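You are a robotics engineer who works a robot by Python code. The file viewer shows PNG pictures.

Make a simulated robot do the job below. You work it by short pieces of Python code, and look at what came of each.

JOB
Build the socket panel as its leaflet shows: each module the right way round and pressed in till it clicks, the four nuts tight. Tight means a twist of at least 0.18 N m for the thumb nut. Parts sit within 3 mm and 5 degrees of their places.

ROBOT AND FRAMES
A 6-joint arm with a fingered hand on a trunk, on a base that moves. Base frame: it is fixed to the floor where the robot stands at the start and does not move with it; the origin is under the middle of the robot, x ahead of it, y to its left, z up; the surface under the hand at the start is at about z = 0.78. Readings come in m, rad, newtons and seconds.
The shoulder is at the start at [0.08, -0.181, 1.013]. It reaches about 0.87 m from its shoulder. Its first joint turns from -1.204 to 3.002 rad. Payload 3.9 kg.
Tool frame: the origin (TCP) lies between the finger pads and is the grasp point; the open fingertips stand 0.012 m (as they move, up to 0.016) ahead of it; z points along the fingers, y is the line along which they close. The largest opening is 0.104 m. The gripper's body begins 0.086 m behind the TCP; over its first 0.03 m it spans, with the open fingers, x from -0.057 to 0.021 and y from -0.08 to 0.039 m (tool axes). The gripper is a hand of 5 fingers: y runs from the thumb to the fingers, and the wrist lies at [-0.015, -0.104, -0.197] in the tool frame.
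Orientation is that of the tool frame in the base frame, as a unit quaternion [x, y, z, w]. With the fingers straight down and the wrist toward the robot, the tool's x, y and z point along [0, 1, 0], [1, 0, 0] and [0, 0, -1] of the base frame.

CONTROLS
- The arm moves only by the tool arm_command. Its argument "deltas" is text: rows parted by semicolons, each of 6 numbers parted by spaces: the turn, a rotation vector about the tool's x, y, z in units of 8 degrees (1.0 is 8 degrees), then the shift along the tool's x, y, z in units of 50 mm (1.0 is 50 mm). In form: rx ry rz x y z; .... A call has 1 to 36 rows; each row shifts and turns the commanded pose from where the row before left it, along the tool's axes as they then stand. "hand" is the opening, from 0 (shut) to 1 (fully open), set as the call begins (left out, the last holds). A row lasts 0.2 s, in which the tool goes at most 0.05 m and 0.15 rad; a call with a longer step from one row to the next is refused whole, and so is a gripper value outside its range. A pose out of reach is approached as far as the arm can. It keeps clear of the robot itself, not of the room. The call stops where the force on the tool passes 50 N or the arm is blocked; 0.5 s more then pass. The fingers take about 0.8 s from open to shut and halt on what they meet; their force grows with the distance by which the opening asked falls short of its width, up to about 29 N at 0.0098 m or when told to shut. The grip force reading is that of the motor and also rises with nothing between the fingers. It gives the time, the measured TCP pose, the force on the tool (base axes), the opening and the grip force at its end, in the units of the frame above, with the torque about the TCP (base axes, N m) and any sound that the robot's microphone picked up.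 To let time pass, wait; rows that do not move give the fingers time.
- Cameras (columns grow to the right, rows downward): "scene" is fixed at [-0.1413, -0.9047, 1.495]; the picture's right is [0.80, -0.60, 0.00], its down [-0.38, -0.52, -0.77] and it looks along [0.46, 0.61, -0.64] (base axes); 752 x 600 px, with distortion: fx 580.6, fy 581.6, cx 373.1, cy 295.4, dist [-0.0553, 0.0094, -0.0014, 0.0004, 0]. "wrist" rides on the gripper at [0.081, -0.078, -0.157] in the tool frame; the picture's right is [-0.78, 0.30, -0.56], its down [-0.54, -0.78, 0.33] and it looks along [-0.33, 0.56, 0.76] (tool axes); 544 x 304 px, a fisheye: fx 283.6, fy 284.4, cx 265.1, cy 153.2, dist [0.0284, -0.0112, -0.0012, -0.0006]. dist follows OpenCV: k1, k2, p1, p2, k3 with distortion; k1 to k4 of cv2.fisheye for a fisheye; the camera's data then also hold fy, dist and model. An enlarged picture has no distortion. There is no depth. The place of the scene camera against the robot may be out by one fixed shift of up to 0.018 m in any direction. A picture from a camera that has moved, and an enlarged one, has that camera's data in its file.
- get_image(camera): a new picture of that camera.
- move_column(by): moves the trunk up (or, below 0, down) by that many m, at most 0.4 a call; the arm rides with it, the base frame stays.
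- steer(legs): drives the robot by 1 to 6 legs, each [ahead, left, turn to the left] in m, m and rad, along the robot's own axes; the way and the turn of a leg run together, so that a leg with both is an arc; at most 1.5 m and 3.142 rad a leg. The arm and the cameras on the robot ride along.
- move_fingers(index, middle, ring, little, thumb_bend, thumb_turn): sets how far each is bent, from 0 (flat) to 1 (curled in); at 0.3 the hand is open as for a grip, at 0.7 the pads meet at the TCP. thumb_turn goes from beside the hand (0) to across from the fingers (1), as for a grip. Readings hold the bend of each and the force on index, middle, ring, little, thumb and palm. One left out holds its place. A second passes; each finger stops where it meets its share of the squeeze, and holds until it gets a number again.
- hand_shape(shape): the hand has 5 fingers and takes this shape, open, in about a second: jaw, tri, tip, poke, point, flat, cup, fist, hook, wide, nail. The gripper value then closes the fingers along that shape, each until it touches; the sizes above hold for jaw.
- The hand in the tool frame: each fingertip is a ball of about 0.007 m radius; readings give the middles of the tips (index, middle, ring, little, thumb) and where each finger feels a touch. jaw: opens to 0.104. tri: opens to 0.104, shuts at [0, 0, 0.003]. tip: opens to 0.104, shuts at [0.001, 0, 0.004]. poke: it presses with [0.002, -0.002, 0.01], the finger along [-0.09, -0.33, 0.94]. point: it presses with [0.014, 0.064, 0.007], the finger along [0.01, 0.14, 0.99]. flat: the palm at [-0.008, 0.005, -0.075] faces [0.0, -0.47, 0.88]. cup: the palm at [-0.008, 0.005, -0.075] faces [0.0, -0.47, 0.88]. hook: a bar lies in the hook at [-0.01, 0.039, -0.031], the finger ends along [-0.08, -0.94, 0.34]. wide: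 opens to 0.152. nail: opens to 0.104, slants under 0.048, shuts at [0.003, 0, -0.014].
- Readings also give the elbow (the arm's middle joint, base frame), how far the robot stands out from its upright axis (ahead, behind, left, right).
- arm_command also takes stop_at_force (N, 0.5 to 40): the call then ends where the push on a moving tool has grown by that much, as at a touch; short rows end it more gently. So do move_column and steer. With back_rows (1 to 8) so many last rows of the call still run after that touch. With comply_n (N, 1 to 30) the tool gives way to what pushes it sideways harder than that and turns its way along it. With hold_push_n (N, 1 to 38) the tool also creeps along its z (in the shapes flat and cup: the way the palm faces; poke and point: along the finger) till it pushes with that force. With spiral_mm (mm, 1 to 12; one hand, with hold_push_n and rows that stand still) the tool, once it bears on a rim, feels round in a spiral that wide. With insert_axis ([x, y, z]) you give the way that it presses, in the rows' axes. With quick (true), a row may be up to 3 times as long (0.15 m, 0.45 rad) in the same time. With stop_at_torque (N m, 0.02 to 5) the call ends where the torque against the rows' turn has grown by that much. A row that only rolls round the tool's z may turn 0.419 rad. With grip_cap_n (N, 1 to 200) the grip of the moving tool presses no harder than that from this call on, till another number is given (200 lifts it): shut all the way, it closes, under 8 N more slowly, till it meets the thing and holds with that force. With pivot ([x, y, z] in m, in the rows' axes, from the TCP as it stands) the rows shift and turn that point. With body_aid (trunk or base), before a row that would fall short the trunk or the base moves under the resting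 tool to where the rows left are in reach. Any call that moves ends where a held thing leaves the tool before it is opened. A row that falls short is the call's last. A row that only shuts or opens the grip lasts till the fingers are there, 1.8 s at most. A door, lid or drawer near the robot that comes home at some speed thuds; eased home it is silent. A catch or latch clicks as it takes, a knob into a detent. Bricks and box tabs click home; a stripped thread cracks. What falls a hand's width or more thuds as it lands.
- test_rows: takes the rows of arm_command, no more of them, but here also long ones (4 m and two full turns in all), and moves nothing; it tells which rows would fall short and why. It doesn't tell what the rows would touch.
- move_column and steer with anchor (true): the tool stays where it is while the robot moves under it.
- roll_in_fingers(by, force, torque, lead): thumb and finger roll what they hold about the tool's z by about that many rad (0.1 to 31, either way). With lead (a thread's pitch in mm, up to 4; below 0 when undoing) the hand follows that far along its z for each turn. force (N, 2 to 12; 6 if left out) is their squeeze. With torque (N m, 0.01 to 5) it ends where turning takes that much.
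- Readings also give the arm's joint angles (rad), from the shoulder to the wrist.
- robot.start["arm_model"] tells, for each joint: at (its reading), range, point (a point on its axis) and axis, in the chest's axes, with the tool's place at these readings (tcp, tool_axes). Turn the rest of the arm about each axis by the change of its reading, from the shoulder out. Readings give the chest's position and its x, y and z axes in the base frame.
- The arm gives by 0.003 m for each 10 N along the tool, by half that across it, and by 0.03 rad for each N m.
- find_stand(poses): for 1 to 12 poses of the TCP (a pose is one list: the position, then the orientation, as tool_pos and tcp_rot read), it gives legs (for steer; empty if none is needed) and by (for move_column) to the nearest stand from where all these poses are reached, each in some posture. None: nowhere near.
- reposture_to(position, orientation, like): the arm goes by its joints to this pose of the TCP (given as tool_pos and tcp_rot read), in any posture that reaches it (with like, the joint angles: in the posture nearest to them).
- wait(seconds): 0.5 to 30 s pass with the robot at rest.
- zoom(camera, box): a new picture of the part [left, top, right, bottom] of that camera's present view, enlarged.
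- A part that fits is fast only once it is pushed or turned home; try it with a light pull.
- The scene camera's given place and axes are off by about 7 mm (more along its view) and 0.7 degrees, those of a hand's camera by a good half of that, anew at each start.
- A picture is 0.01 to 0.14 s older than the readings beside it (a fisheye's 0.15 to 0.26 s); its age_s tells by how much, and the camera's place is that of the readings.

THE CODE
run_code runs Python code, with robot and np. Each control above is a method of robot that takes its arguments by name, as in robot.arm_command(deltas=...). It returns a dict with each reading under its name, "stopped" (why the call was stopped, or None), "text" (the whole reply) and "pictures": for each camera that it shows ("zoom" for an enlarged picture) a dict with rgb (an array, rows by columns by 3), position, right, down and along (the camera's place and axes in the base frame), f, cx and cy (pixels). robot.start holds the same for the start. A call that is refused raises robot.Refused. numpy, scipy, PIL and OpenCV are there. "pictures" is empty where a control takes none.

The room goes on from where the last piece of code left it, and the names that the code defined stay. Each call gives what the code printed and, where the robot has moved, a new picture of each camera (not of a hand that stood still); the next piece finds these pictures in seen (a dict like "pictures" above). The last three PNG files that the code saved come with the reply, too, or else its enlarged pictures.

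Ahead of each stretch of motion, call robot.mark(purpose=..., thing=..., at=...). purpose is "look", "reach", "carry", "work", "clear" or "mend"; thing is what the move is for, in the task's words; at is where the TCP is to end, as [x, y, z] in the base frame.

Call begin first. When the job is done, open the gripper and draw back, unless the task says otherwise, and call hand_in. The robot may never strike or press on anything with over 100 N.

Request:
begin()

```text
The code runs in /workdir/runs/start0.
time_s: 0.0
tool_pos: [0.2673, -0.3756, 1.1244]
tcp_rot: [0.707, 0.707, 0.0, 0.0]
wrist_force: [-0.4, 0.8, 0.1]
torque: [0.0, -0.02, -0.05]
width: 0.1035
finger_force: 0.1
shape: jaw
bend: [0.3, 0.3, 0.3, 0.3, 0.3, 0.97]
finger forces: [0.0, 0.1, 0.0, 0.0, 0.0, 0.0]
fingertips: [[0.0063, 0.0584, 0.0035], [-0.011, 0.0585, 0.0041], [-0.0275, 0.0588, -0.0002], [-0.0434, 0.0572, -0.0184], [0.0004, -0.0594, 0.0018]]
joint angles: [1.403, 2.023, 0.0, 2.227, 2.208, -1.709, 0.585]
elbow: [-0.0408, -0.4788, 1.1012]
trunk travel left (down, up): [-0.135, 0.322]
robot x, y, heading: [0.0009, 0.0001, -0.003]
stands out: [0.343, 0.284, 0.284, 0.563]
chest position: [0.0417, -0.0036, 1.0215]
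chest axes: [[0.9636, 0.001, -0.2673], [0.0, 1.0, 0.0037], [0.2673, -0.0035, 0.9636]]
at 0 s; pictures: scene, wrist
```

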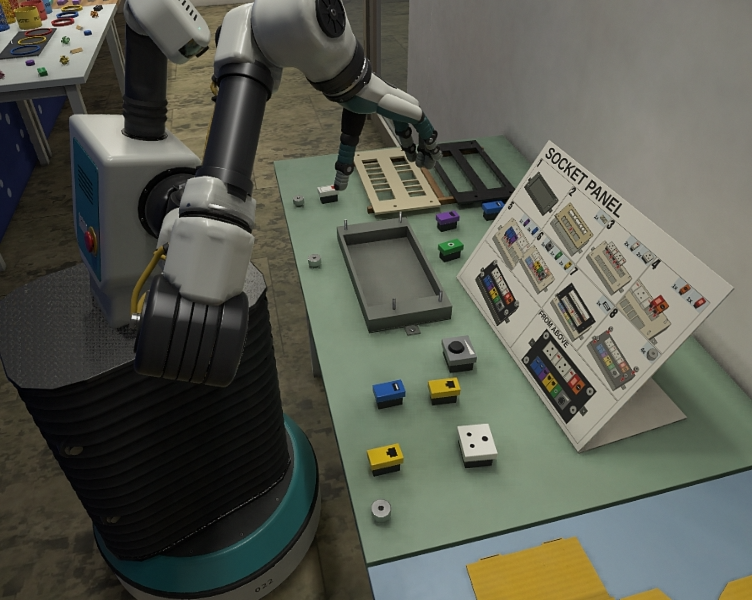

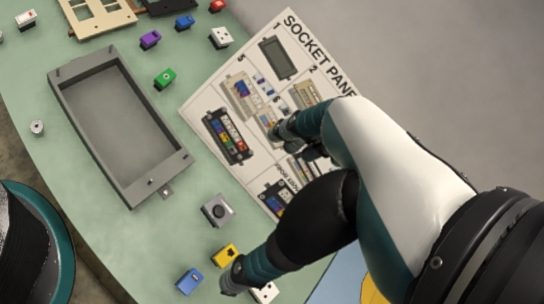

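```python
from PIL import Image
import cv2, json
def save(p,name): Image.fromarray(p['rgb']).save(name)
print({k:(v if k!='pictures' else None) for k,v in robot.start.items() if k not in('text',)})
for k,v in robot.start['pictures'].items(): print(k,{a:b for a,b in v.items() if a!='rgb'})
r=robot.zoom(camera='scene',box=[450,130,750,460]); p=r['pictures']['zoom']; print(p['rgb'].shape,{a:b for a,b in p.items() if a!='rgb'}); save(p,'z1.png')
r=robot.zoom(camera='scene',box=[270,120,530,300]); p=r['pictures']['zoom']; save(p,'z2.png')
r=robot.zoom(camera='scene',box=[330,300,560,540]); p=r['pictures']['zoom']; save(p,'z3.png')
```

```text
{'stopped': None, 'time_s': 0.0, 'tool_pos': [0.2673, -0.3756, 1.1244], 'tcp_rot': [0.707, 0.707, 0.0, 0.0], 'wrist_force': [-0.4, 0.8, 0.1], 'torque': [0.0, -0.02, -0.05], 'width': 0.1035, 'finger_force': 0.1, 'shape': 'jaw', 'bend': [0.3, 0.3, 0.3, 0.3, 0.3, 0.97], 'finger forces': [0.0, 0.1, 0.0, 0.0, 0.0, 0.0], 'fingertips': [[0.0063, 0.0584, 0.0035], [-0.011, 0.0585, 0.0041], [-0.0275, 0.0588, -0.0002], [-0.0434, 0.0572, -0.0184], [0.0004, -0.0594, 0.0018]], 'joint angles': [1.403, 2.023, 0.0, 2.227, 2.208, -1.709, 0.585], 'elbow': [-0.0408, -0.4788, 1.1012], 'trunk travel left (down, up)': [-0.135, 0.322], 'robot x, y, heading': [0.0009, 0.0001, -0.003], 'stands out': [0.343, 0.284, 0.284, 0.563], 'chest position': [0.0417, -0.0036, 1.0215], 'chest axes': [[0.9636, 0.001, -0.2673], [0.0, 1.0, 0.0037], [0.2673, -0.0035, 0.9636]], 'pictures': None, 'arm_model': {'at': [1.40272, 2.02336, 0.0, 2.22721, 2.20767, -1.70815, 0.58503], 'range': [[-1.15192, 2.96706], [-0.40143, 2.56563], [0.0, 0.0], [0.03491, 2.51327], [-2.86234, 2.86234], [-2.00713, 2.00713], [-3.00197, 3.00197]], 'point': [[0.0389, -0.1079, 0.0013], [0.0388, -0.1776, 0.0015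], [-0.004, -0.2668, 0.0091], [-0.0991, -0.4749, 0.0561], [-0.068, -0.4427, 0.1472], [0.0342, -0.3804, 0.326], [0.0778, -0.3808, 0.2925]], 'axis': [[-0.001, -1.0, 0.0035], [-0.1666, -0.0033, -0.986], [0.0, 0.0, 0.0], [-0.8864, 0.4386, 0.1483], [0.3956, 0.551, 0.7347], [0.3338, -0.8316, 0.4439], [0.7934, -0.0065, -0.6086]], 'slides': [False, False, False, False, False, False, False], 'tcp': [0.1876, -0.367, 0.1637], 'tool_axes': [[0.0029, 1.0, -0.0069], [0.9636, -0.0009, 0.2674], [0.2673, -0.0074, -0.9636]]}}
scene {'position': array([-0.1413, -0.9047,  1.495 ]), 'right': array([ 0.8026, -0.5965,  0.    ]), 'down': array([-0.3835, -0.516 , -0.7659]), 'along': array([ 0.4569,  0.6148, -0.6429]), 'f': 580.6, 'cx': 373.1, 'cy': 295.4, 'fy': 581.6, 'dist': array([-0.0553,  0.0094, -0.0014,  0.0004,  0.    ]), 'model': 'radial', 'age_s': 0.073}
wrist {'position': array([ 0.1896, -0.2952,  1.2837]), 'right': array([ 0.2965, -0.7755,  0.5572]), 'down': array([-0.7777, -0.5347, -0.3304]), 'along': array([ 0.5543, -0.3355, -0.7618]), 'f': 283.6, 'cx': 265.1, 'cy': 153.2, 'fy': 284.4, 'dist': array([ 0.0284, -0.0112, -0.0012, -0.0006]), 'model': 'fisheye', 'age_s': 0.159}
(599, 752, 3) {'position': array([-0.1413, -0.9047,  1.495 ]), 'right': array([ 0.8026, -0.5965,  0.    ]), 'down': array([-0.3835, -0.516 , -0.7659]), 'along': array([ 0.4569,  0.6148, -0.6429]), 'f': 1028.2, 'cx': 44.0, 'cy': 299.1, 'age_s': 0.073}
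at 0 s; pictures: z1.png, z2.png, z3.png
```

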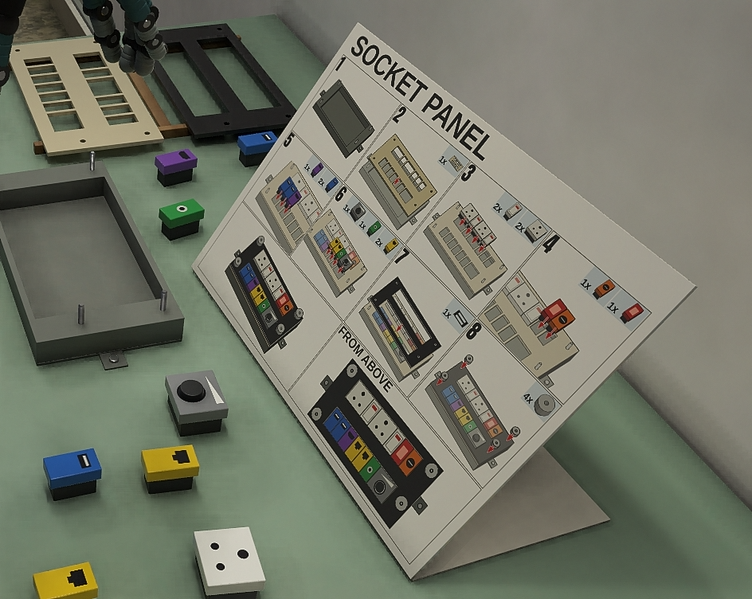

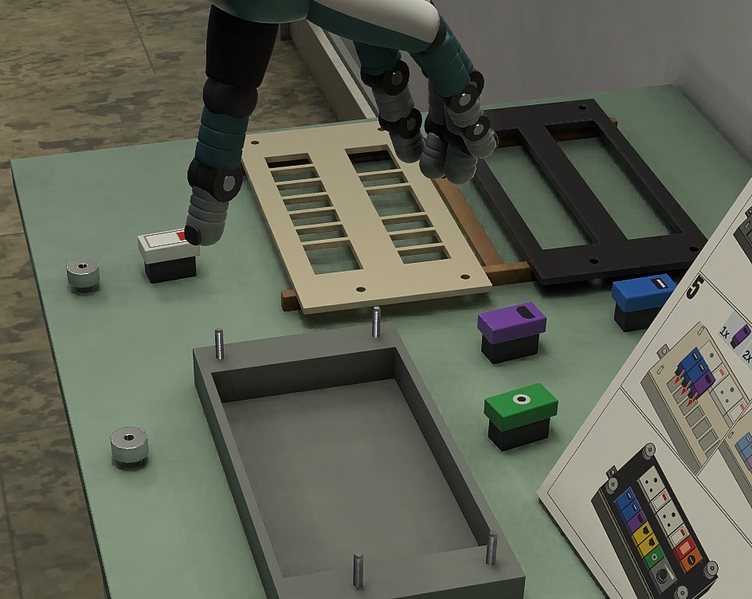

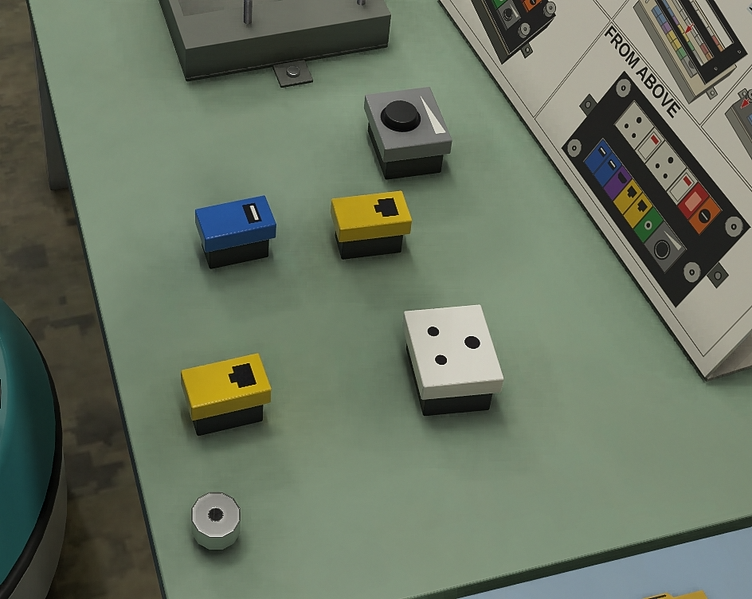

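```python
def cam_of(p): return {k:v for k,v in p.items() if k!='rgb'}
def project(c,P):
    P=np.atleast_2d(np.asarray(P,float)); d=P-np.asarray(c['position'])
    X=d@np.asarray(c['right']);Y=d@np.asarray(c['down']);Z=d@np.asarray(c['along'])
    x=X/Z;y=Y/Z
    m=c.get('model')
    if m=='radial':
        k1,k2,p1,p2,k3=c['dist'];r2=x*x+y*y;k=1+k1*r2+k2*r2**2+k3*r2**3
        x,y=x*k+2*p1*x*y+p2*(r2+2*x*x),y*k+p1*(r2+2*y*y)+2*p2*x*y
    elif m=='fisheye':
        r=np.hypot(X,Y);th=np.arctan2(r,Z);k=c['dist']
        td=th*(1+k[0]*th**2+k[1]*th**4+k[2]*th**6+k[3]*th**8)
        x=X/np.maximum(r,1e-12)*td;y=Y/np.maximum(r,1e-12)*td
    return np.stack([c['f']*x+c['cx'],c.get('fy',c['f'])*y+c['cy']],-1)
def ray(c,uv):
    uv=np.atleast_2d(np.asarray(uv,float))
    K=np.array([[c['f'],0,c['cx']],[0,c.get('fy',c['f']),c['cy']],[0,0,1.]])
    m=c.get('model')
    if m=='radial': xy=cv2.undistortPoints(uv[:,None,:],K,np.asarray(c['dist'],float))[:,0]
    elif m=='fisheye': xy=cv2.fisheye.undistortPoints(uv[:,None,:].copy(),K,np.asarray(c['dist'],float))[:,0]
    else: xy=(uv-[c['cx'],c['cy']])/[c['f'],c.get('fy',c['f'])]
    d=xy[:,:1]*np.asarray(c['right'])+xy[:,1:]*np.asarray(c['down'])+np.asarray(c['along'])
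    return d/np.linalg.norm(d,axis=1,keepdims=True)
def onz(c,uv,z):
    d=ray(c,uv);o=np.asarray(c['position']);return o+d*((z-o[2])/d[:,2])[:,None]
S0=robot.start['pictures']['scene'];W0=robot.start['pictures']['wrist']
def zoom(cam,box): return robot.zoom(camera=cam,box=[float(b) for b in box])['pictures']['zoom']
# tile the scene at 6x
tiles=[]
for x0 in range(260,752,100):
    for y0 in range(110,560,80):
        x1=min(x0+125,752);y1=y0+100
        tiles.append(zoom('scene',[x1-125,y0,x1,y1]))
print(len(tiles),tiles[0]['rgb'].shape,cam_of(tiles[0]))
def sample(tiles,P):
    sh=P.shape[:2];Pf=P.reshape(-1,3);out=np.zeros((len(Pf),3),np.float32);best=np.full(len(Pf),0.)
    for t in tiles:
        uv=project(t,Pf);H,W=t['rgb'].shape[:2]
        m=np.minimum(np.minimum(uv[:,0],W-1-uv[:,0]),np.minimum(uv[:,1],H-1-uv[:,1]))
        sel=m>best
        if sel.any():
            im=cv2.remap(t['rgb'],uv[:,0].reshape(sh).astype(np.float32),uv[:,1].reshape(sh).astype(np.float32),cv2.INTER_CUBIC).reshape(-1,3)
            out[sel]=im[sel];best[sel]=m[sel]
    return out.reshape(sh+(3,)).astype(np.uint8)
# leaflet corners
bl,br=onz(S0,[[457,277],[578,451]],0.78);print(bl,br)
```

```text
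Traceback (most recent call last):
  File "code2", line 34, in <module>
    tiles.append(zoom('scene',[x1-125,y0,x1,y1]))
                 ~~~~^^^^^^^^^^^^^^^^^^^^^^^^^^^
  File "code2", line 28, in zoom
    def zoom(cam,box): return robot.zoom(camera=cam,box=[float(b) for b in box])['pictures']['zoom']
                              ~~~~~~~~~~^^^^^^^^^^^^^^^^^^^^^^^^^^^^^^^^^^^^^^^^
Refused: 610.0 is not a number from 0 to 600
at 0 s; pictures: 007_zoom.png, 008_zoom.png, 009_zoom.png
```

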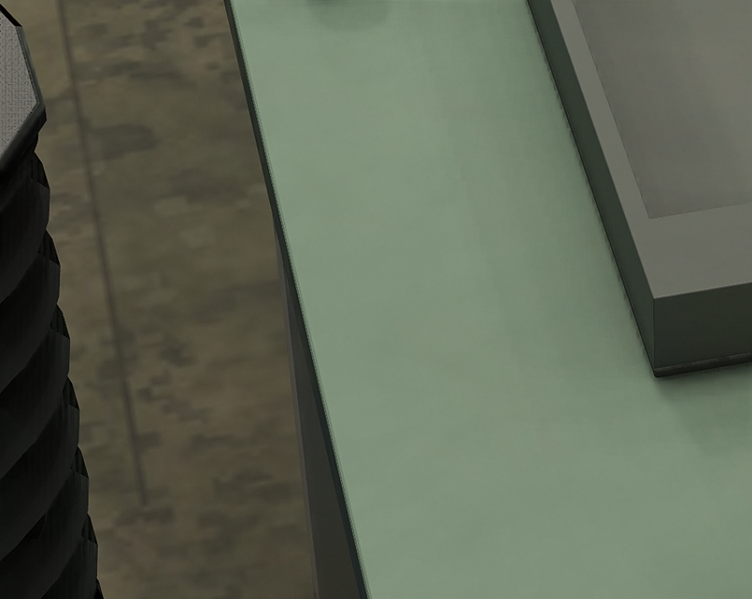

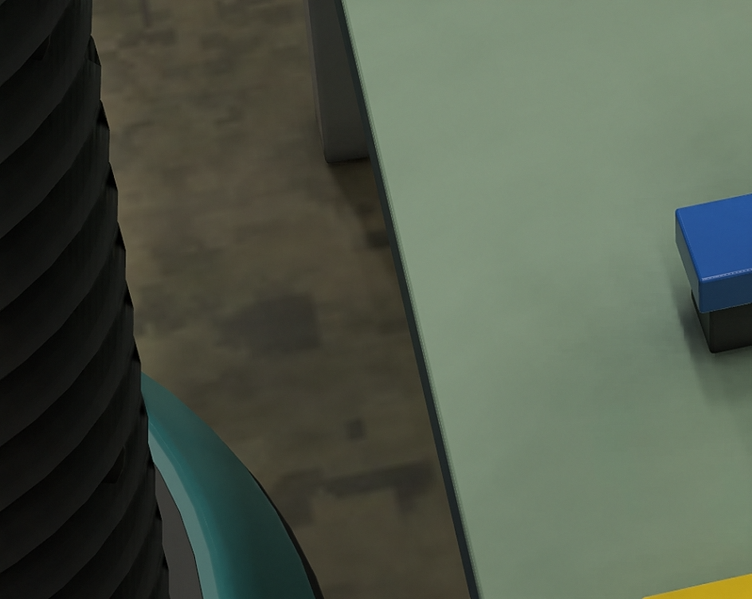

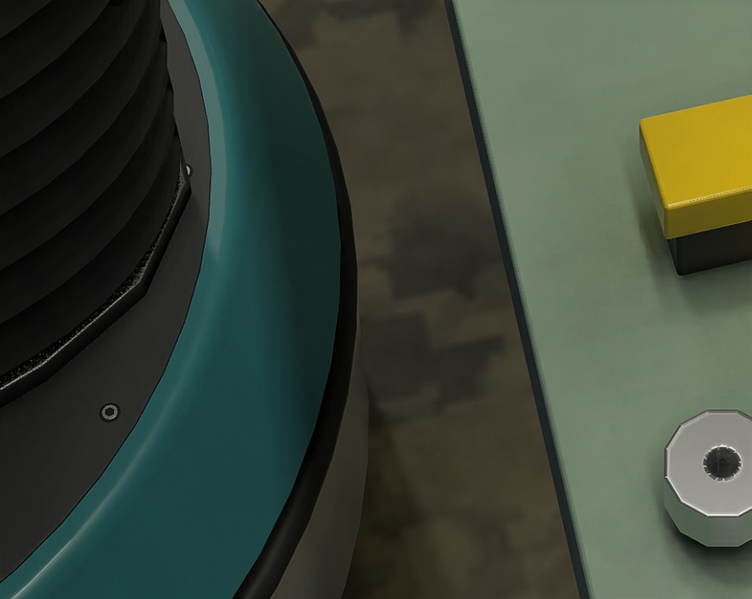

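```python
tiles=[]
for x0 in range(260,740,100):
    for y0 in range(110,500,80):
        x1=min(x0+125,752);y1=y0+100
        tiles.append(zoom('scene',[x1-125,y0,x1,y1]))
print(len(tiles),tiles[0]['rgb'].shape,cam_of(tiles[0]))
def sample(tiles,P):
    sh=P.shape[:2];Pf=P.reshape(-1,3);out=np.zeros((len(Pf),3),np.float32);best=np.full(len(Pf),0.)
    for t in tiles:
        uv=project(t,Pf);H,W=t['rgb'].shape[:2]
        m=np.minimum(np.minimum(uv[:,0],W-1-uv[:,0]),np.minimum(uv[:,1],H-1-uv[:,1]))
        sel=m>best
        if sel.any():
            im=cv2.remap(t['rgb'],uv[:,0].reshape(sh).astype(np.float32),uv[:,1].reshape(sh).astype(np.float32),cv2.INTER_CUBIC).reshape(-1,3)
            out[sel]=im[sel];best[sel]=m[sel]
    return out.reshape(sh+(3,)).astype(np.uint8)
bl,br=onz(S0,[[457,277],[578,451]],0.78);print(bl,br,np.linalg.norm(bl-br))
# top corners: tl = bl+v, tr= br+v
d1,d2=ray(S0,[[549,140],[734,288]]);o=S0['position']
t=np.linalg.lstsq(np.stack([d1,-d2],1),bl-br,rcond=None)[0];tl=o+d1*t[0];tr=o+d2*t[1];print(tl,tr,tl-bl,tr-br)
def quad(tl,tr,bl,br,W,H):
    u,v=np.meshgrid(np.linspace(0,1,W),np.linspace(0,1,H));u=u[...,None];v=v[...,None]
    return (tl*(1-u)+tr*u)*(1-v)+(bl*(1-u)+br*u)*v
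W=2400;H=int(W*np.linalg.norm(tl-bl)/np.linalg.norm(bl-br))
leaf=sample(tiles,quad(tl,tr,bl,br,W,H));print(leaf.shape)
Image.fromarray(leaf).resize((1500,int(1500*H/W))).save('leaf.png')
```

```text
25 (599, 752, 3) {'position': array([-0.1413, -0.9047,  1.495 ]), 'right': array([ 0.8026, -0.5965,  0.    ]), 'down': array([-0.3835, -0.516 , -0.7659]), 'along': array([ 0.4569,  0.6148, -0.6429]), 'f': 3445.2, 'cx': 678.5, 'cy': 1105.0, 'age_s': 0.073}
[ 0.53493103 -0.27501705  0.78      ] [ 0.39634402 -0.68423639  0.78      ] 0.43204957104855035
[ 0.67401416 -0.32594255  1.0526736 ] [ 0.53579385 -0.73528507  1.05318835] [ 0.13908313 -0.05092551  0.2726736 ] [ 0.13944983 -0.05104868  0.27318835]
(1723, 2400, 3)
at 0 s; pictures: leaf.png
```

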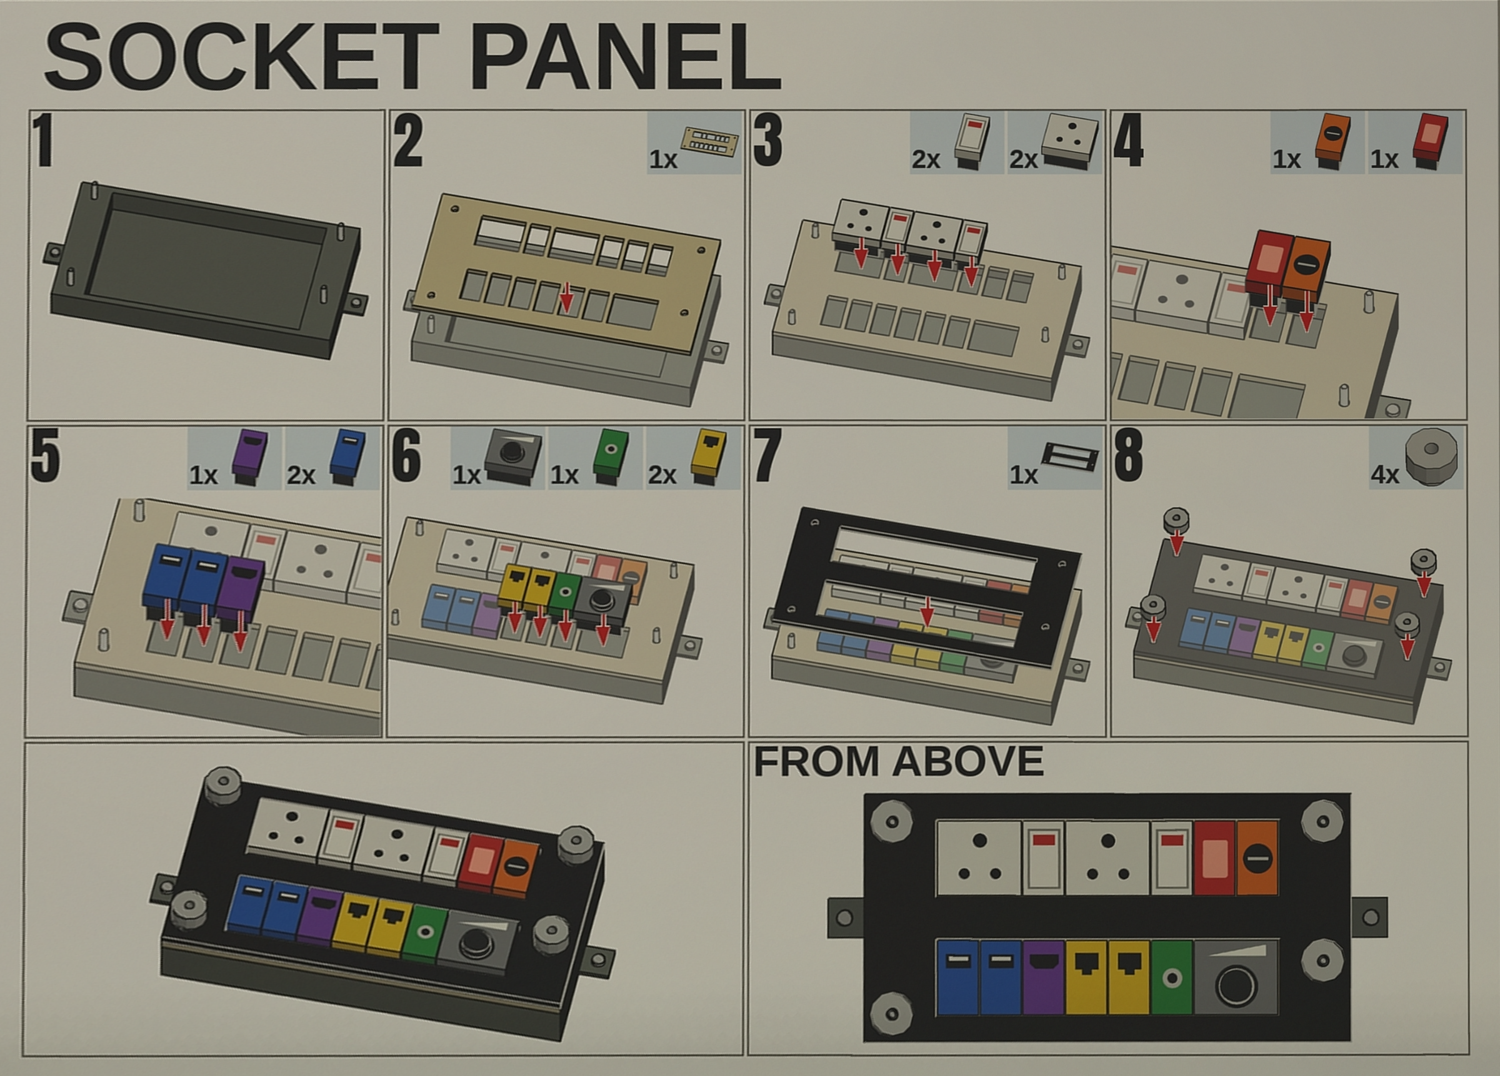

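```python
Image.fromarray(leaf[1180:1700,1200:2360]).save('leaf2.png')
wt=[]
for x0 in range(0,330,70):
    for y0 in range(0,304-50,40):
        y1=min(y0+56,304)
        wt.append(zoom('wrist',[x0,y1-56,x0+100,y1]))
print(cam_of(wt[0]),wt[0]['rgb'].shape)
def ortho(tl_,z,xr,yr,res,ang=0,org=(0,0)):
    # picture up = +u, picture left = +v ; u,v rotated by ang
    us=np.arange(xr[1],xr[0],-res);vs=np.arange(yr[1],yr[0],-res)
    V,U=np.meshgrid(vs,us);c,s=np.cos(ang),np.sin(ang)
    P=np.stack([org[0]+c*U-s*V,org[1]+s*U+c*V,np.full_like(U,z)],-1)
    return sample(tl_,P)
a=ortho(tiles,0.80,(0.1,0.9),(-0.7,0.5),0.0008);Image.fromarray(a).save('o1.png')
b=ortho(wt,0.80,(0.1,0.9),(-0.7,0.5),0.0008);Image.fromarray(b).save('o2.png')
```

```text
{'position': array([ 0.1896, -0.2952,  1.2837]), 'right': array([ 0.2965, -0.7755,  0.5572]), 'down': array([-0.7777, -0.5347, -0.3304]), 'along': array([ 0.5543, -0.3355, -0.7618]), 'f': 621.1, 'cx': 966.6, 'cy': 674.5, 'age_s': 0.159} (544, 544, 3)
at 0 s; pictures: leaf2.png, o1.png, o2.png
```

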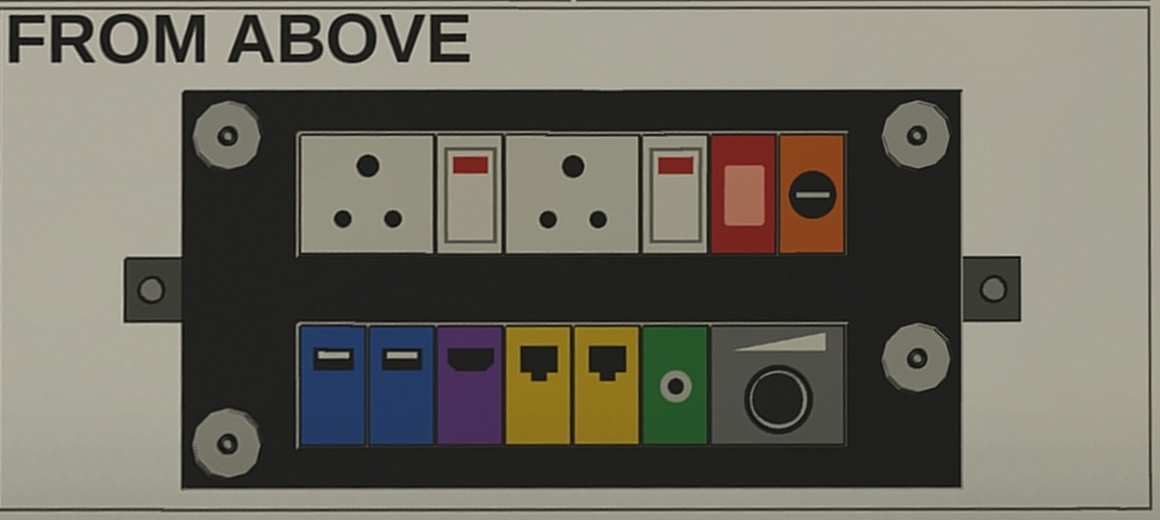

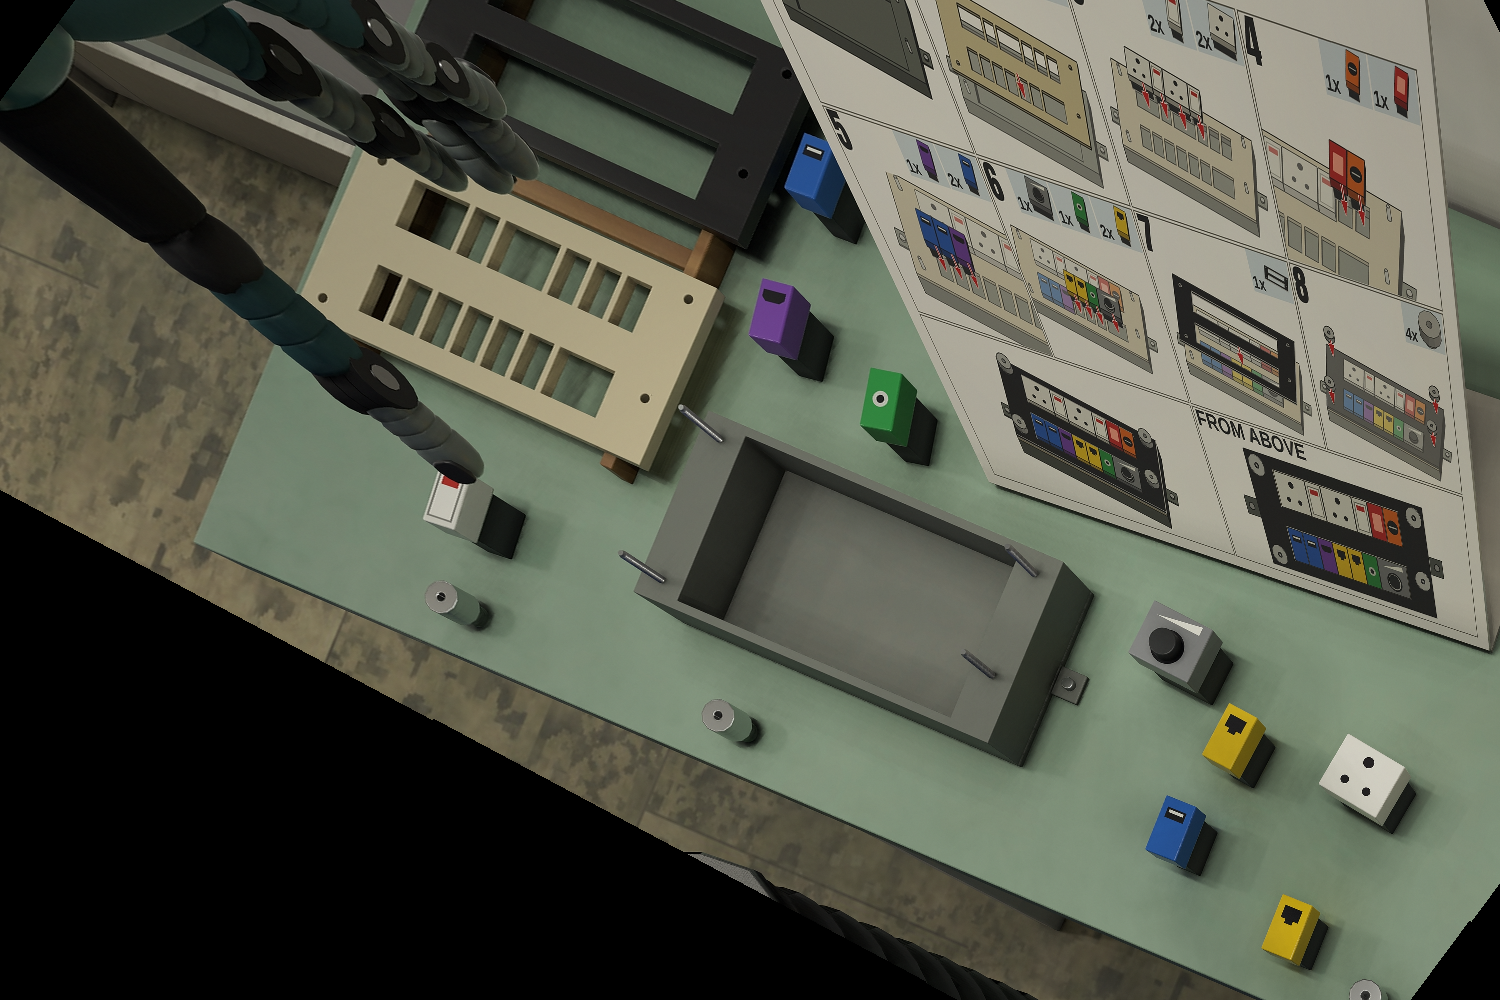

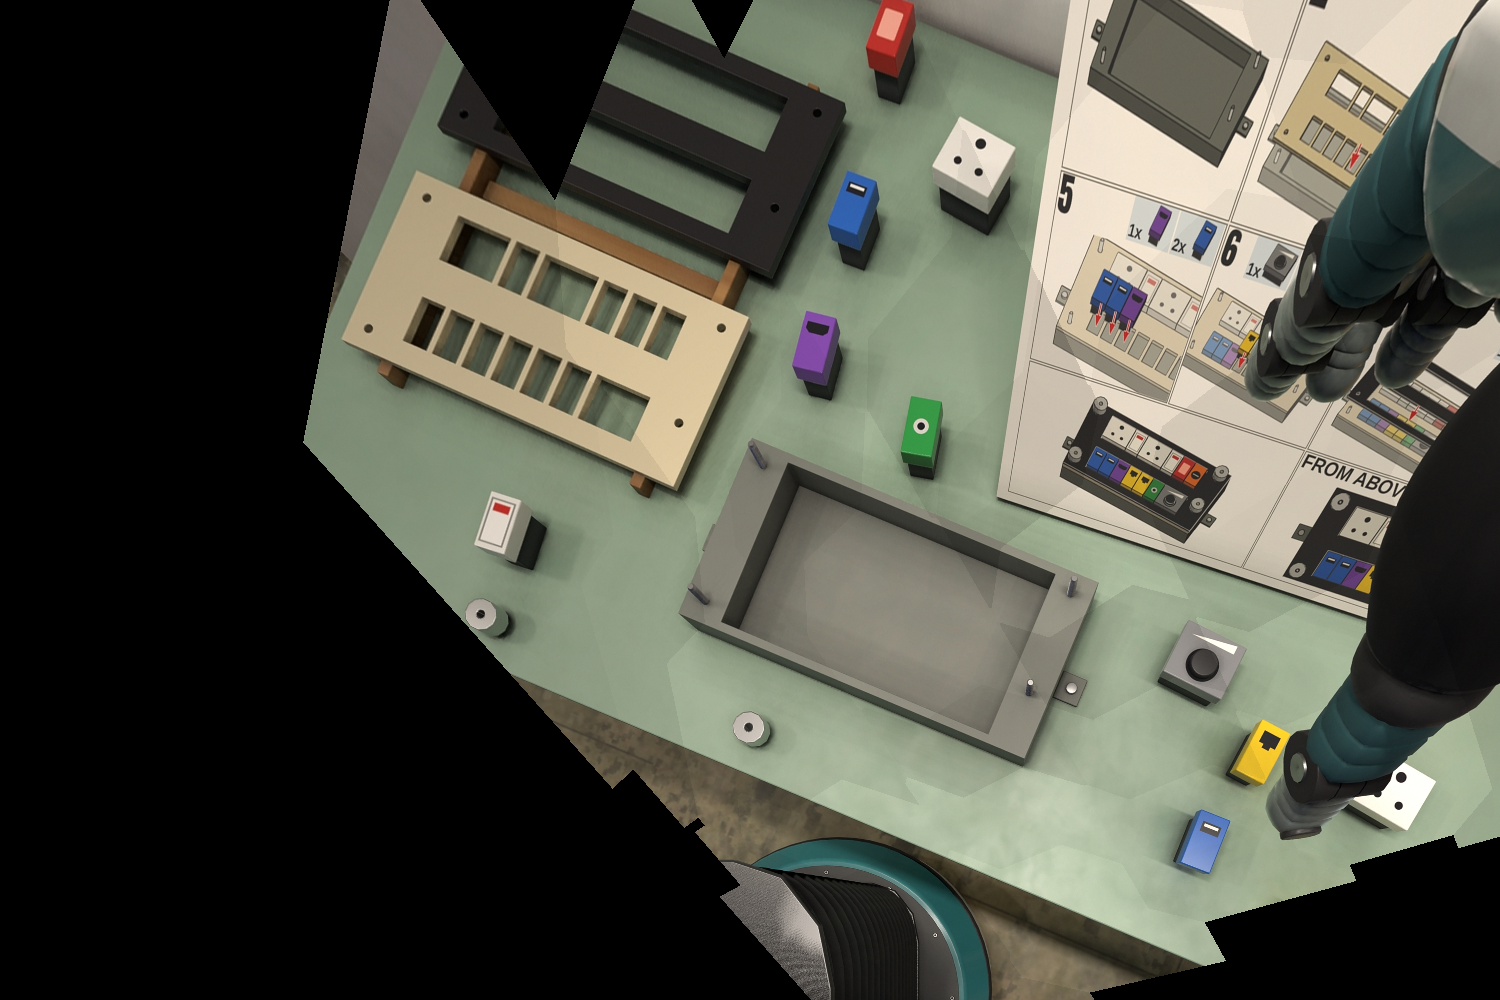

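```python
save(zoom('wrist',[100,0,300,110]),'a.png')
save(zoom('wrist',[150,170,400,304]),'b.png')
save(zoom('scene',[250,100,752,600]),'c.png')
```

```text
at 0 s; pictures: a.png, b.png, c.png
```

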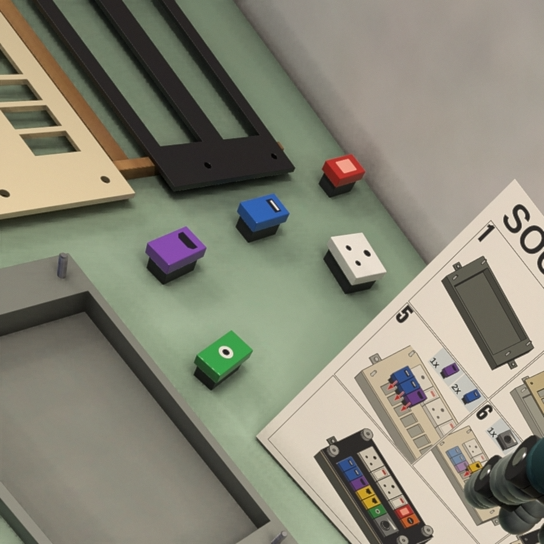

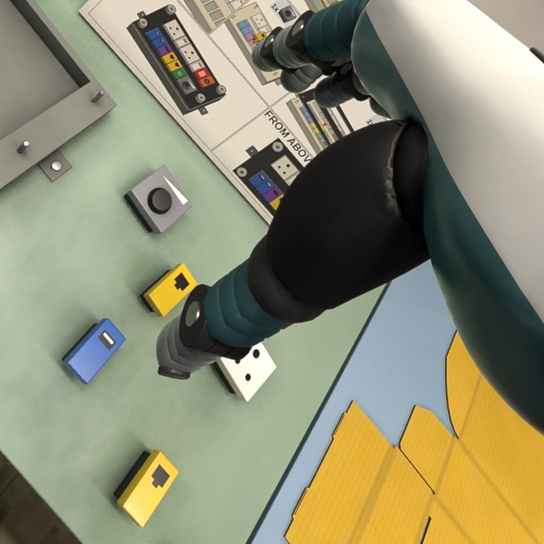

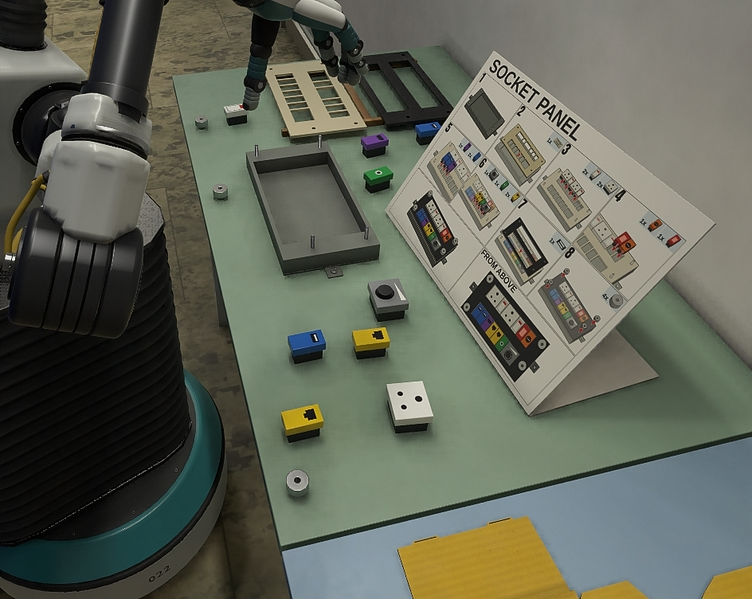

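```python
def opx(z,px,py,res=0.0008,xr1=0.9,yr1=0.5): return np.array([xr1-py*res,yr1-px*res,z])
def tri(rays):
    A=np.zeros((3,3));b=np.zeros(3)
    for o,d in rays:
        M=np.eye(3)-np.outer(d,d);A+=M;b+=M@o
    X=np.linalg.solve(A,b);return X,[float(np.linalg.norm(np.cross(X-o,d))) for o,d in rays]
def unit(v): v=np.asarray(v,float);return v/np.linalg.norm(v)
pairs={'gh_nl':((322,298),(368,328)),'gh_fr':((688,299),(721,328)),'gh_nr':((645,398),(679,423)),'gh_fl':((382,161),(427,198)),
'ch_fr':((787,74),(817,113)),'ch_nr':((743,174),(775,208)),'green':((880,399),(921,426)),'nutA':((441,597),(481,614)),'nutB':((718,715),(749,727)),
'tab':((1068,684),(1071,688)),'st_nr':((965,655),(1030,683)),'st_fr':((1009,548),(1074,579)),'st_fl':((682,408),(752,444)),'st_nl':((622,554),(690,586)),
'box_nl':((635,590),(680,613)),'box_fr':((1062,563),(1098,583)),'blue2':((1176,814),(1211,827)),'blue1':((814,151),(857,188))}
T0={}
for k,(a,b) in pairs.items():
    X,e=tri([(S0['position'],unit(opx(.8,*a)-S0['position'])),(W0['position'],unit(opx(.8,*b)-W0['position']))]);T0[k]=X;print(k,X.round(4),np.round(e,4))
print(np.degrees(np.arctan2(*(T0['gh_fl']-T0['gh_fr'])[[1,0]]))-90,np.linalg.norm(T0['gh_fl']-T0['gh_fr']))
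print(np.degrees(np.arctan2(*(T0['st_fl']-T0['st_fr'])[[1,0]]))-90,np.linalg.norm(T0['st_fl']-T0['st_fr']))
```

```text
gh_nl [0.5914 0.1486 0.8557] [0.0043 0.0043]
gh_fr [ 0.618  -0.0899  0.8296] [0.0059 0.0059]
gh_nr [ 0.5402 -0.0613  0.8344] [0.0042 0.0042]
gh_fl [0.7048 0.1224 0.8417] [0.0073 0.0073]
ch_fr [ 0.7979 -0.1583  0.8199] [0.0086 0.0086]
ch_nr [ 0.7171 -0.128   0.8245] [0.0074 0.0074]
green [ 0.537  -0.2419  0.8362] [0.0045 0.0045]
nutA [0.3866 0.0771 0.8458] [0.0016 0.0016]
nutB [ 0.3091 -0.1107  0.8299] [0.0014 0.0014]
tab [ 0.3495 -0.3568  0.8031] [0.001 0.001]
st_nr [ 0.3357 -0.3209  0.8538] [0.0003 0.0003]
st_fr [ 0.4124 -0.3531  0.8531] [0.0025 0.0025]
st_fl [ 0.5007 -0.1284  0.866 ] [0.0037 0.0037]
st_nl [ 0.3977 -0.0863  0.868 ] [0.0005 0.0005]
box_nl [ 0.3888 -0.0687  0.8471] [0.0006 0.0006]
box_fr [ 0.4208 -0.3741  0.8304] [0.0024 0.0024]
blue2 [ 0.2348 -0.4588  0.8266] [0.001 0.001]
blue1 [ 0.7219 -0.193   0.8338] [0.0076 0.0076]
-22.255562498835758 0.2296376463523987
-21.460921574993037 0.24180801089144222
at 0 s; pictures: none, as the robot has not moved
```

```python
from scipy.spatial.transform import Rotation as Rot, Slerp
from scipy.optimize import least_squares
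R0=np.array([[0,1,0],[1,0,0],[0,0,-1.]])
def Rz(a): return Rot.from_euler('z',a,degrees=True).as_matrix()
def down(yaw): return Rz(yaw)@R0
last=robot.start
def pose(r=None):
    r=r or last
    return np.array(r['tool_pos'],float),Rot.from_quat(r['tcp_rot']).as_matrix()
def rows_from(p,R,ps,Rs):
    out=[]
    for q,Q in zip(ps,Rs):
        s=R.T@(q-p)/0.05;w=Rot.from_matrix(R.T@Q).as_rotvec()/np.radians(8)
        out.append(' '.join('%.5f'%x for x in list(w)+list(s)));p,R=q,Q
    return '; '.join(out)
def path(p,R,way,R1,step=0.04,rstep=0.12,nmin=1,blend=0.03,rfrac=(0,1)):
    # polyline with rounded corners, eased timing
    pts=[np.array(p,float)]+[np.array(w,float) for w in way]
    dense=[pts[0]]
    for i in range(1,len(pts)-1):
        a,b,c=pts[i-1],pts[i],pts[i+1];la=np.linalg.norm(b-a);lc=np.linalg.norm(c-b)
        ba=min(blend,la/2 if i>1 else la*0.7);bc=min(blend,lc/2 if i<len(pts)-2 else lc*0.7)
        A=b+(a-b)/la*ba;C=b+(c-b)/lc*bc
        for t in np.linspace(0,1,12): dense.append((1-t)**2*A+2*t*(1-t)*b+t*t*C)
    dense.append(pts[-1]);dense=np.array(dense)
    s=np.r_[0,np.cumsum(np.linalg.norm(np.diff(dense,axis=0),axis=1))];L=s[-1]
    w=Rot.from_matrix(R.T@R1).as_rotvec();ang=np.linalg.norm(w)/(rfrac[1]-rfrac[0])
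    n=max(nmin,int(np.ceil(max(L/step,ang/rstep))))
    if n>=3:
        v=np.ones(n+2);v[0]=.45;v[1]=.85;v[-1]=.25;v[-2]=.6;v[-3]=min(v[-3],.9)
        if v.sum()<n: v=np.insert(v,2,1.)
    else: v=np.ones(n)
    t=np.cumsum(v)/v.sum()
    ps=[np.array([np.interp(x*L,s,dense[:,k]) for k in range(3)]) if L>1e-9 else pts[-1] for x in t]
    Rs=[R@Rot.from_rotvec(w*np.clip((x-rfrac[0])/(rfrac[1]-rfrac[0]),0,1)).as_matrix() for x in t]
    return ps,Rs
def brief(r):
    p,R=pose(r)
    e=Rot.from_matrix(R@R0.T).as_euler('zyx',degrees=True)
    print('t',r['time_s'],'stop',r['stopped'],'pos',p,'yaw/pitch/roll',e.round(2),'F',r['wrist_force'],'T',r['torque'],'w',r['width'],'ff',r['finger forces'],{k:v for k,v in r.items() if 'sound' in k or 'hear' in k})
p,R=pose()
gc=np.array([0.615,0.025,0.80])
ps,Rs=path(p,R,[[0.5,-0.07,1.03],gc+[0,0,0.13]],down(-22),blend=0.1)
d=rows_from(p,R,ps,Rs);print(len(ps))
print(robot.test_rows(deltas=d)['text'])
for tgt in [gc,[0.77,-0.03,0.8],[0.85,-0.21,0.8],[0.76,-0.27,0.8],[0.39,0.08,0.8],[0.41,-0.22,0.82],[0.15,-0.55,0.8],[0.10,-0.6,0.79]]:
    d=rows_from(p,R,[np.array(tgt)+[0,0,.1],np.array(tgt)],[down(-22)]*2)
    print(tgt,robot.test_rows(deltas=d)['text'])
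```

```text
17
would fall short: row 4, 5, 6, 7, 8, 9, 10, 11, 12, 13, 14, 15, 16, 17 (row 4: joint 2 at its end (1 is at the shoulder); short by 0.039 m and 0.017 rad; no clear posture reaches the last pose from here; it does with the base -0.071 m ahead and 0.071 to the left; with body_aid the robot looks for a place from which the rows are in reach)
fingertips at the last pose, as now bent (base frame): [[0.671, 0.011, 0.931], [0.665, -0.006, 0.93], [0.659, -0.021, 0.934], [0.652, -0.034, 0.953], [0.56, 0.049, 0.932]]
[0.615 0.025 0.8  ] would fall short: row 1, 2 (row 1: joint 2 at its end (1 is at the shoulder); short by 0.465 m and 0.297 rad; the last pose is in reach with the trunk moved by 0.3 m; with body_aid the robot looks for a place from which the rows are in reach)
fingertips at the last pose, as now bent (base frame): [[0.671, 0.01, 0.801], [0.665, -0.006, 0.8], [0.659, -0.021, 0.804], [0.652, -0.035, 0.823], [0.56, 0.049, 0.802]]
[0.77, -0.03, 0.8] would fall short: row 1, 2 (row 1: joint 2 at its end (1 is at the shoulder); short by 0.518 m and 0.297 rad; another posture of the arm reaches the last pose; with body_aid the robot looks for a place from which the rows are in reach)
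fingertips at the last pose, as now bent (base frame): [[0.826, -0.045, 0.801], [0.82, -0.061, 0.8], [0.814, -0.077, 0.804], [0.807, -0.09, 0.823], [0.715, -0.006, 0.802]]
[0.85, -0.21, 0.8] would fall short: row 1, 2 (row 1: joint 2 at its end (1 is at the shoulder); short by 0.449 m and 0.279 rad; the last pose is in reach with the trunk moved by -0.1 m; with body_aid the robot looks for a place from which the rows are in reach)
fingertips at the last pose, as now bent (base frame): [[0.906, -0.225, 0.801], [0.9, -0.241, 0.8], [0.894, -0.257, 0.804], [0.886, -0.27, 0.823], [0.795, -0.186, 0.802]]
[0.76, -0.27, 0.8] would fall short: row 1, 2 (row 1: joint 2 at its end (1 is at the shoulder); short by 0.306 m and 0.209 rad; another posture of the arm reaches the last pose; with body_aid the robot looks for a place from which the rows are in reach)
fingertips at the last pose, as now bent (base frame): [[0.816, -0.285, 0.801], [0.81, -0.301, 0.8], [0.804, -0.317, 0.804], [0.796, -0.33, 0.823], [0.705, -0.246, 0.802]]
[0.39, 0.08, 0.8] would fall short: row 1, 2 (row 1: joint 2 at its end (1 is at the shoulder); short by 0.428 m and 0.314 rad; no clear posture reaches the last pose from here; it does with the base -0.212 m ahead and 0.212 to the left; with body_aid the robot looks for a place from which the rows are in reach)
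fingertips at the last pose, as now bent (base frame): [[0.446, 0.066, 0.801], [0.44, 0.05, 0.8], [0.434, 0.034, 0.804], [0.427, 0.021, 0.823], [0.335, 0.104, 0.802]]
[0.41, -0.22, 0.82] would fall short: row 1, 2 (row 1: the arm can't take that pose from this posture; short by 0.233 m and 0.314 rad; no clear posture reaches the last pose from here; it does with the base -0.071 m ahead and 0.071 to the left; it does with the tool turned by [0.244, 0.105, 0.0] rad about the base axes; with body_aid the robot looks for a place from which the rows are in reach)
fingertips at the last pose, as now bent (base frame): [[0.466, -0.234, 0.821], [0.46, -0.25, 0.82], [0.454, -0.266, 0.824], [0.446, -0.279, 0.843], [0.355, -0.196, 0.822]]
[0.15, -0.55, 0.8] would fall short: row 1, 2 (row 1: the arm can't take that pose from this posture; short by 0.3 m and 0.384 rad; no clear posture reaches the last pose from here; it does with the base 0.0 m ahead and 0.1 to the left and the trunk moved by 0.3; with body_aid the robot looks for a place from which the rows are in reach)
fingertips at the last pose, as now bent (base frame): [[0.205, -0.564, 0.802], [0.2, -0.58, 0.801], [0.194, -0.596, 0.805], [0.186, -0.609, 0.824], [0.095, -0.526, 0.803]]
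[0.1, -0.6, 0.79] would fall short: row 1, 2 (row 1: the arm can't take that pose from this posture; short by 0.357 m and 0.367 rad; no clear posture reaches the last pose from here; it does with the base 0.071 m ahead and 0.071 to the left and the trunk moved by 0.3; with body_aid the robot looks for a place from which the rows are in reach)
fingertips at the last pose, as now bent (base frame): [[0.155, -0.614, 0.792], [0.15, -0.63, 0.791], [0.143, -0.646, 0.795], [0.136, -0.659, 0.814], [0.045, -0.576, 0.793]]
at 0 s; pictures: scene, wrist
```

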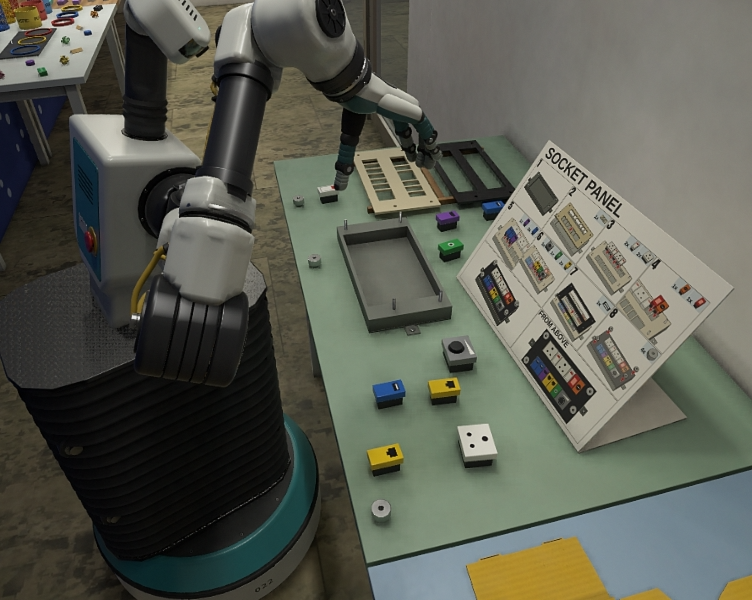

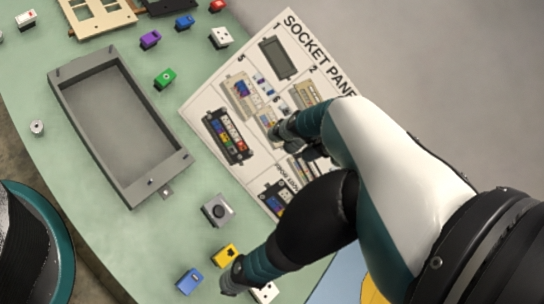

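```python
AM=robot.start['arm_model'];Q0=np.array(AM['at']);RNG=np.array(AM['range']);AP=np.array(AM['point']);AA=np.array([unit(a) if np.linalg.norm(a)>0 else a for a in AM['axis']])
TCP0=np.array(AM['tcp']);TA0=np.array(AM['tool_axes']).T
C0p=np.array(robot.start['chest position']);C0R=np.array(robot.start['chest axes']).T
print(C0p+C0R@TCP0,(C0R@TA0).round(3))
JI=[0,1,3,4,5,6]
def rodr(a,t):
    K=np.array([[0,-a[2],a[1]],[a[2],0,-a[0]],[-a[1],a[0],0]]);return np.eye(3)+np.sin(t)*K+(1-np.cos(t))*K@K
def fk(q,full=False):
    R=np.eye(3);t=np.zeros(3);pts=[];axs=[]
    for j in JI:
        pts.append(R@AP[j]+t);axs.append(R@AA[j])
        Rj=rodr(AA[j],q[j]-Q0[j]);t=t+R@(AP[j]-Rj@AP[j]);R=R@Rj
    p=R@TCP0+t;Rt=R@TA0
    return (p,Rt,np.array(pts),np.array(axs)) if full else (p,Rt)
def ik(p,R,q,it=40,clip=True):
    q=np.array(q,float)
    for i in range(it):
        pp,RR,pts,axs=fk(q,True)
        e=np.r_[p-pp,0.3*cv2.Rodrigues(R@RR.T)[0].ravel()]
        if np.linalg.norm(e)<2e-5: break
        J=np.vstack([np.cross(axs,pp-pts).T,0.3*axs.T])
        dq=J.T@np.linalg.solve(J@J.T+1e-4*np.eye(6),e)
        dq*=min(1,0.5/np.abs(dq).max());q[JI]+=dq
        if clip:q=np.clip(q,RNG[:,0],RNG[:,1])
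    return q,np.linalg.norm(e)
def margin(q): return np.minimum(q-RNG[:,0],RNG[:,1]-q)[JI].min()
def allik(p,R,n=40,seed=0):
    rs=np.random.RandomState(seed);S=[]
    for i in range(n):
        q,e=ik(p,R,RNG[:,0]+rs.rand(7)*(RNG[:,1]-RNG[:,0]),60)
        if e<1e-3 and not any(np.abs(q-s).max()<0.05 for s in S): S.append(q)
    return S
p_,R_,pts,axs=fk(Q0,True);print((C0p+pts@C0R.T).round(3));print((axs@C0R.T).round(2))
def quat(R): return Rot.from_matrix(R).as_quat().tolist()
for dz,pitch in[(0,15.5),(0.15,8),(0.3,0)]:
    CR=Rot.from_euler('y',pitch,degrees=True).as_matrix();Cp=np.array([0.0417*pitch/15.5,0,1.0215+dz])
    for tgt in [gc,[0.77,-0.03,0.8],[0.85,-0.21,0.8],[0.39,0.08,0.8],[0.41,-0.22,0.82],[0.15,-0.55,0.8]]:
        S=allik(CR.T@(np.array(tgt)-Cp),CR.T@down(-22),20)
        print(dz,tgt,[s[JI].round(2).tolist() for s in S])
P=lambda t:list(map(float,t))+quat(down(-22))
for ts in [[gc,[0.41,-0.22,0.82]],[[0.41,-0.22,0.82]],[gc,[0.41,-0.22,0.82],[0.77,-0.03,0.8],[0.85,-0.21,0.8]],[gc,[0.41,-0.22,0.82],[0.39,0.08,0.8]],[[0.41,-0.22,0.82],[0.15,-0.55,0.8]]]:
    print(robot.find_stand(poses=[P(t) for t in ts])['text'])
```

```text
[ 0.26622837 -0.37098535  1.12773794] [[ 0.001  1.    -0.   ]
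 [ 1.    -0.001 -0.004]
 [-0.004  0.    -1.   ]]
[[ 0.08  -0.111  1.012]
 [ 0.079 -0.181  1.012]
 [-0.039 -0.479  1.1  ]
 [ 0.016 -0.447  1.18 ]
 [ 0.162 -0.385  1.325]
 [ 0.195 -0.385  1.281]]
[[-0.   -1.   -0.  ]
 [-0.42 -0.   -0.91]
 [-0.81  0.44  0.38]
 [ 0.58  0.55  0.6 ]
 [ 0.44 -0.83  0.34]
 [ 0.6  -0.   -0.8 ]]
0 [0.615 0.025 0.8  ] []
0 [0.77, -0.03, 0.8] [[1.45, -0.4, 0.64, -0.57, -1.34, 0.7], [1.42, -0.21, 0.88, 2.74, 1.46, -2.67]]
0 [0.85, -0.21, 0.8] []
0 [0.39, 0.08, 0.8] []
0 [0.41, -0.22, 0.82] []
0 [0.15, -0.55, 0.8] []
0.15 [0.615 0.025 0.8  ] []
0.15 [0.77, -0.03, 0.8] []
0.15 [0.85, -0.21, 0.8] []
0.15 [0.39, 0.08, 0.8] []
0.15 [0.41, -0.22, 0.82] [[-0.9, 2.57, 2.45, 0.17, -1.07, 2.79], [0.09, -0.29, 2.32, -0.45, -1.59, 0.11]]
0.15 [0.15, -0.55, 0.8] []
0.3 [0.615 0.025 0.8  ] [[0.57, -0.33, 0.89, 2.46, 0.97, -2.41]]
0.3 [0.77, -0.03, 0.8] []
0.3 [0.85, -0.21, 0.8] []
0.3 [0.39, 0.08, 0.8] []
0.3 [0.41, -0.22, 0.82] [[-0.19, -0.17, 1.88, -0.39, -1.08, 0.38]]
0.3 [0.15, -0.55, 0.8] []
legs: [[0.0, 0.0, 0.262]]
by: 0.1
legs: [[0.0, 0.075, 0.0]]
by: 0.0
legs: None
by: None
legs: [[0.075, 0.225, 0.0], [0.0, 0.0, 0.262]]
by: 0.3
legs: [[0.0, 0.075, 0.0]]
by: 0.3
at 0 s; pictures: scene, wrist
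```

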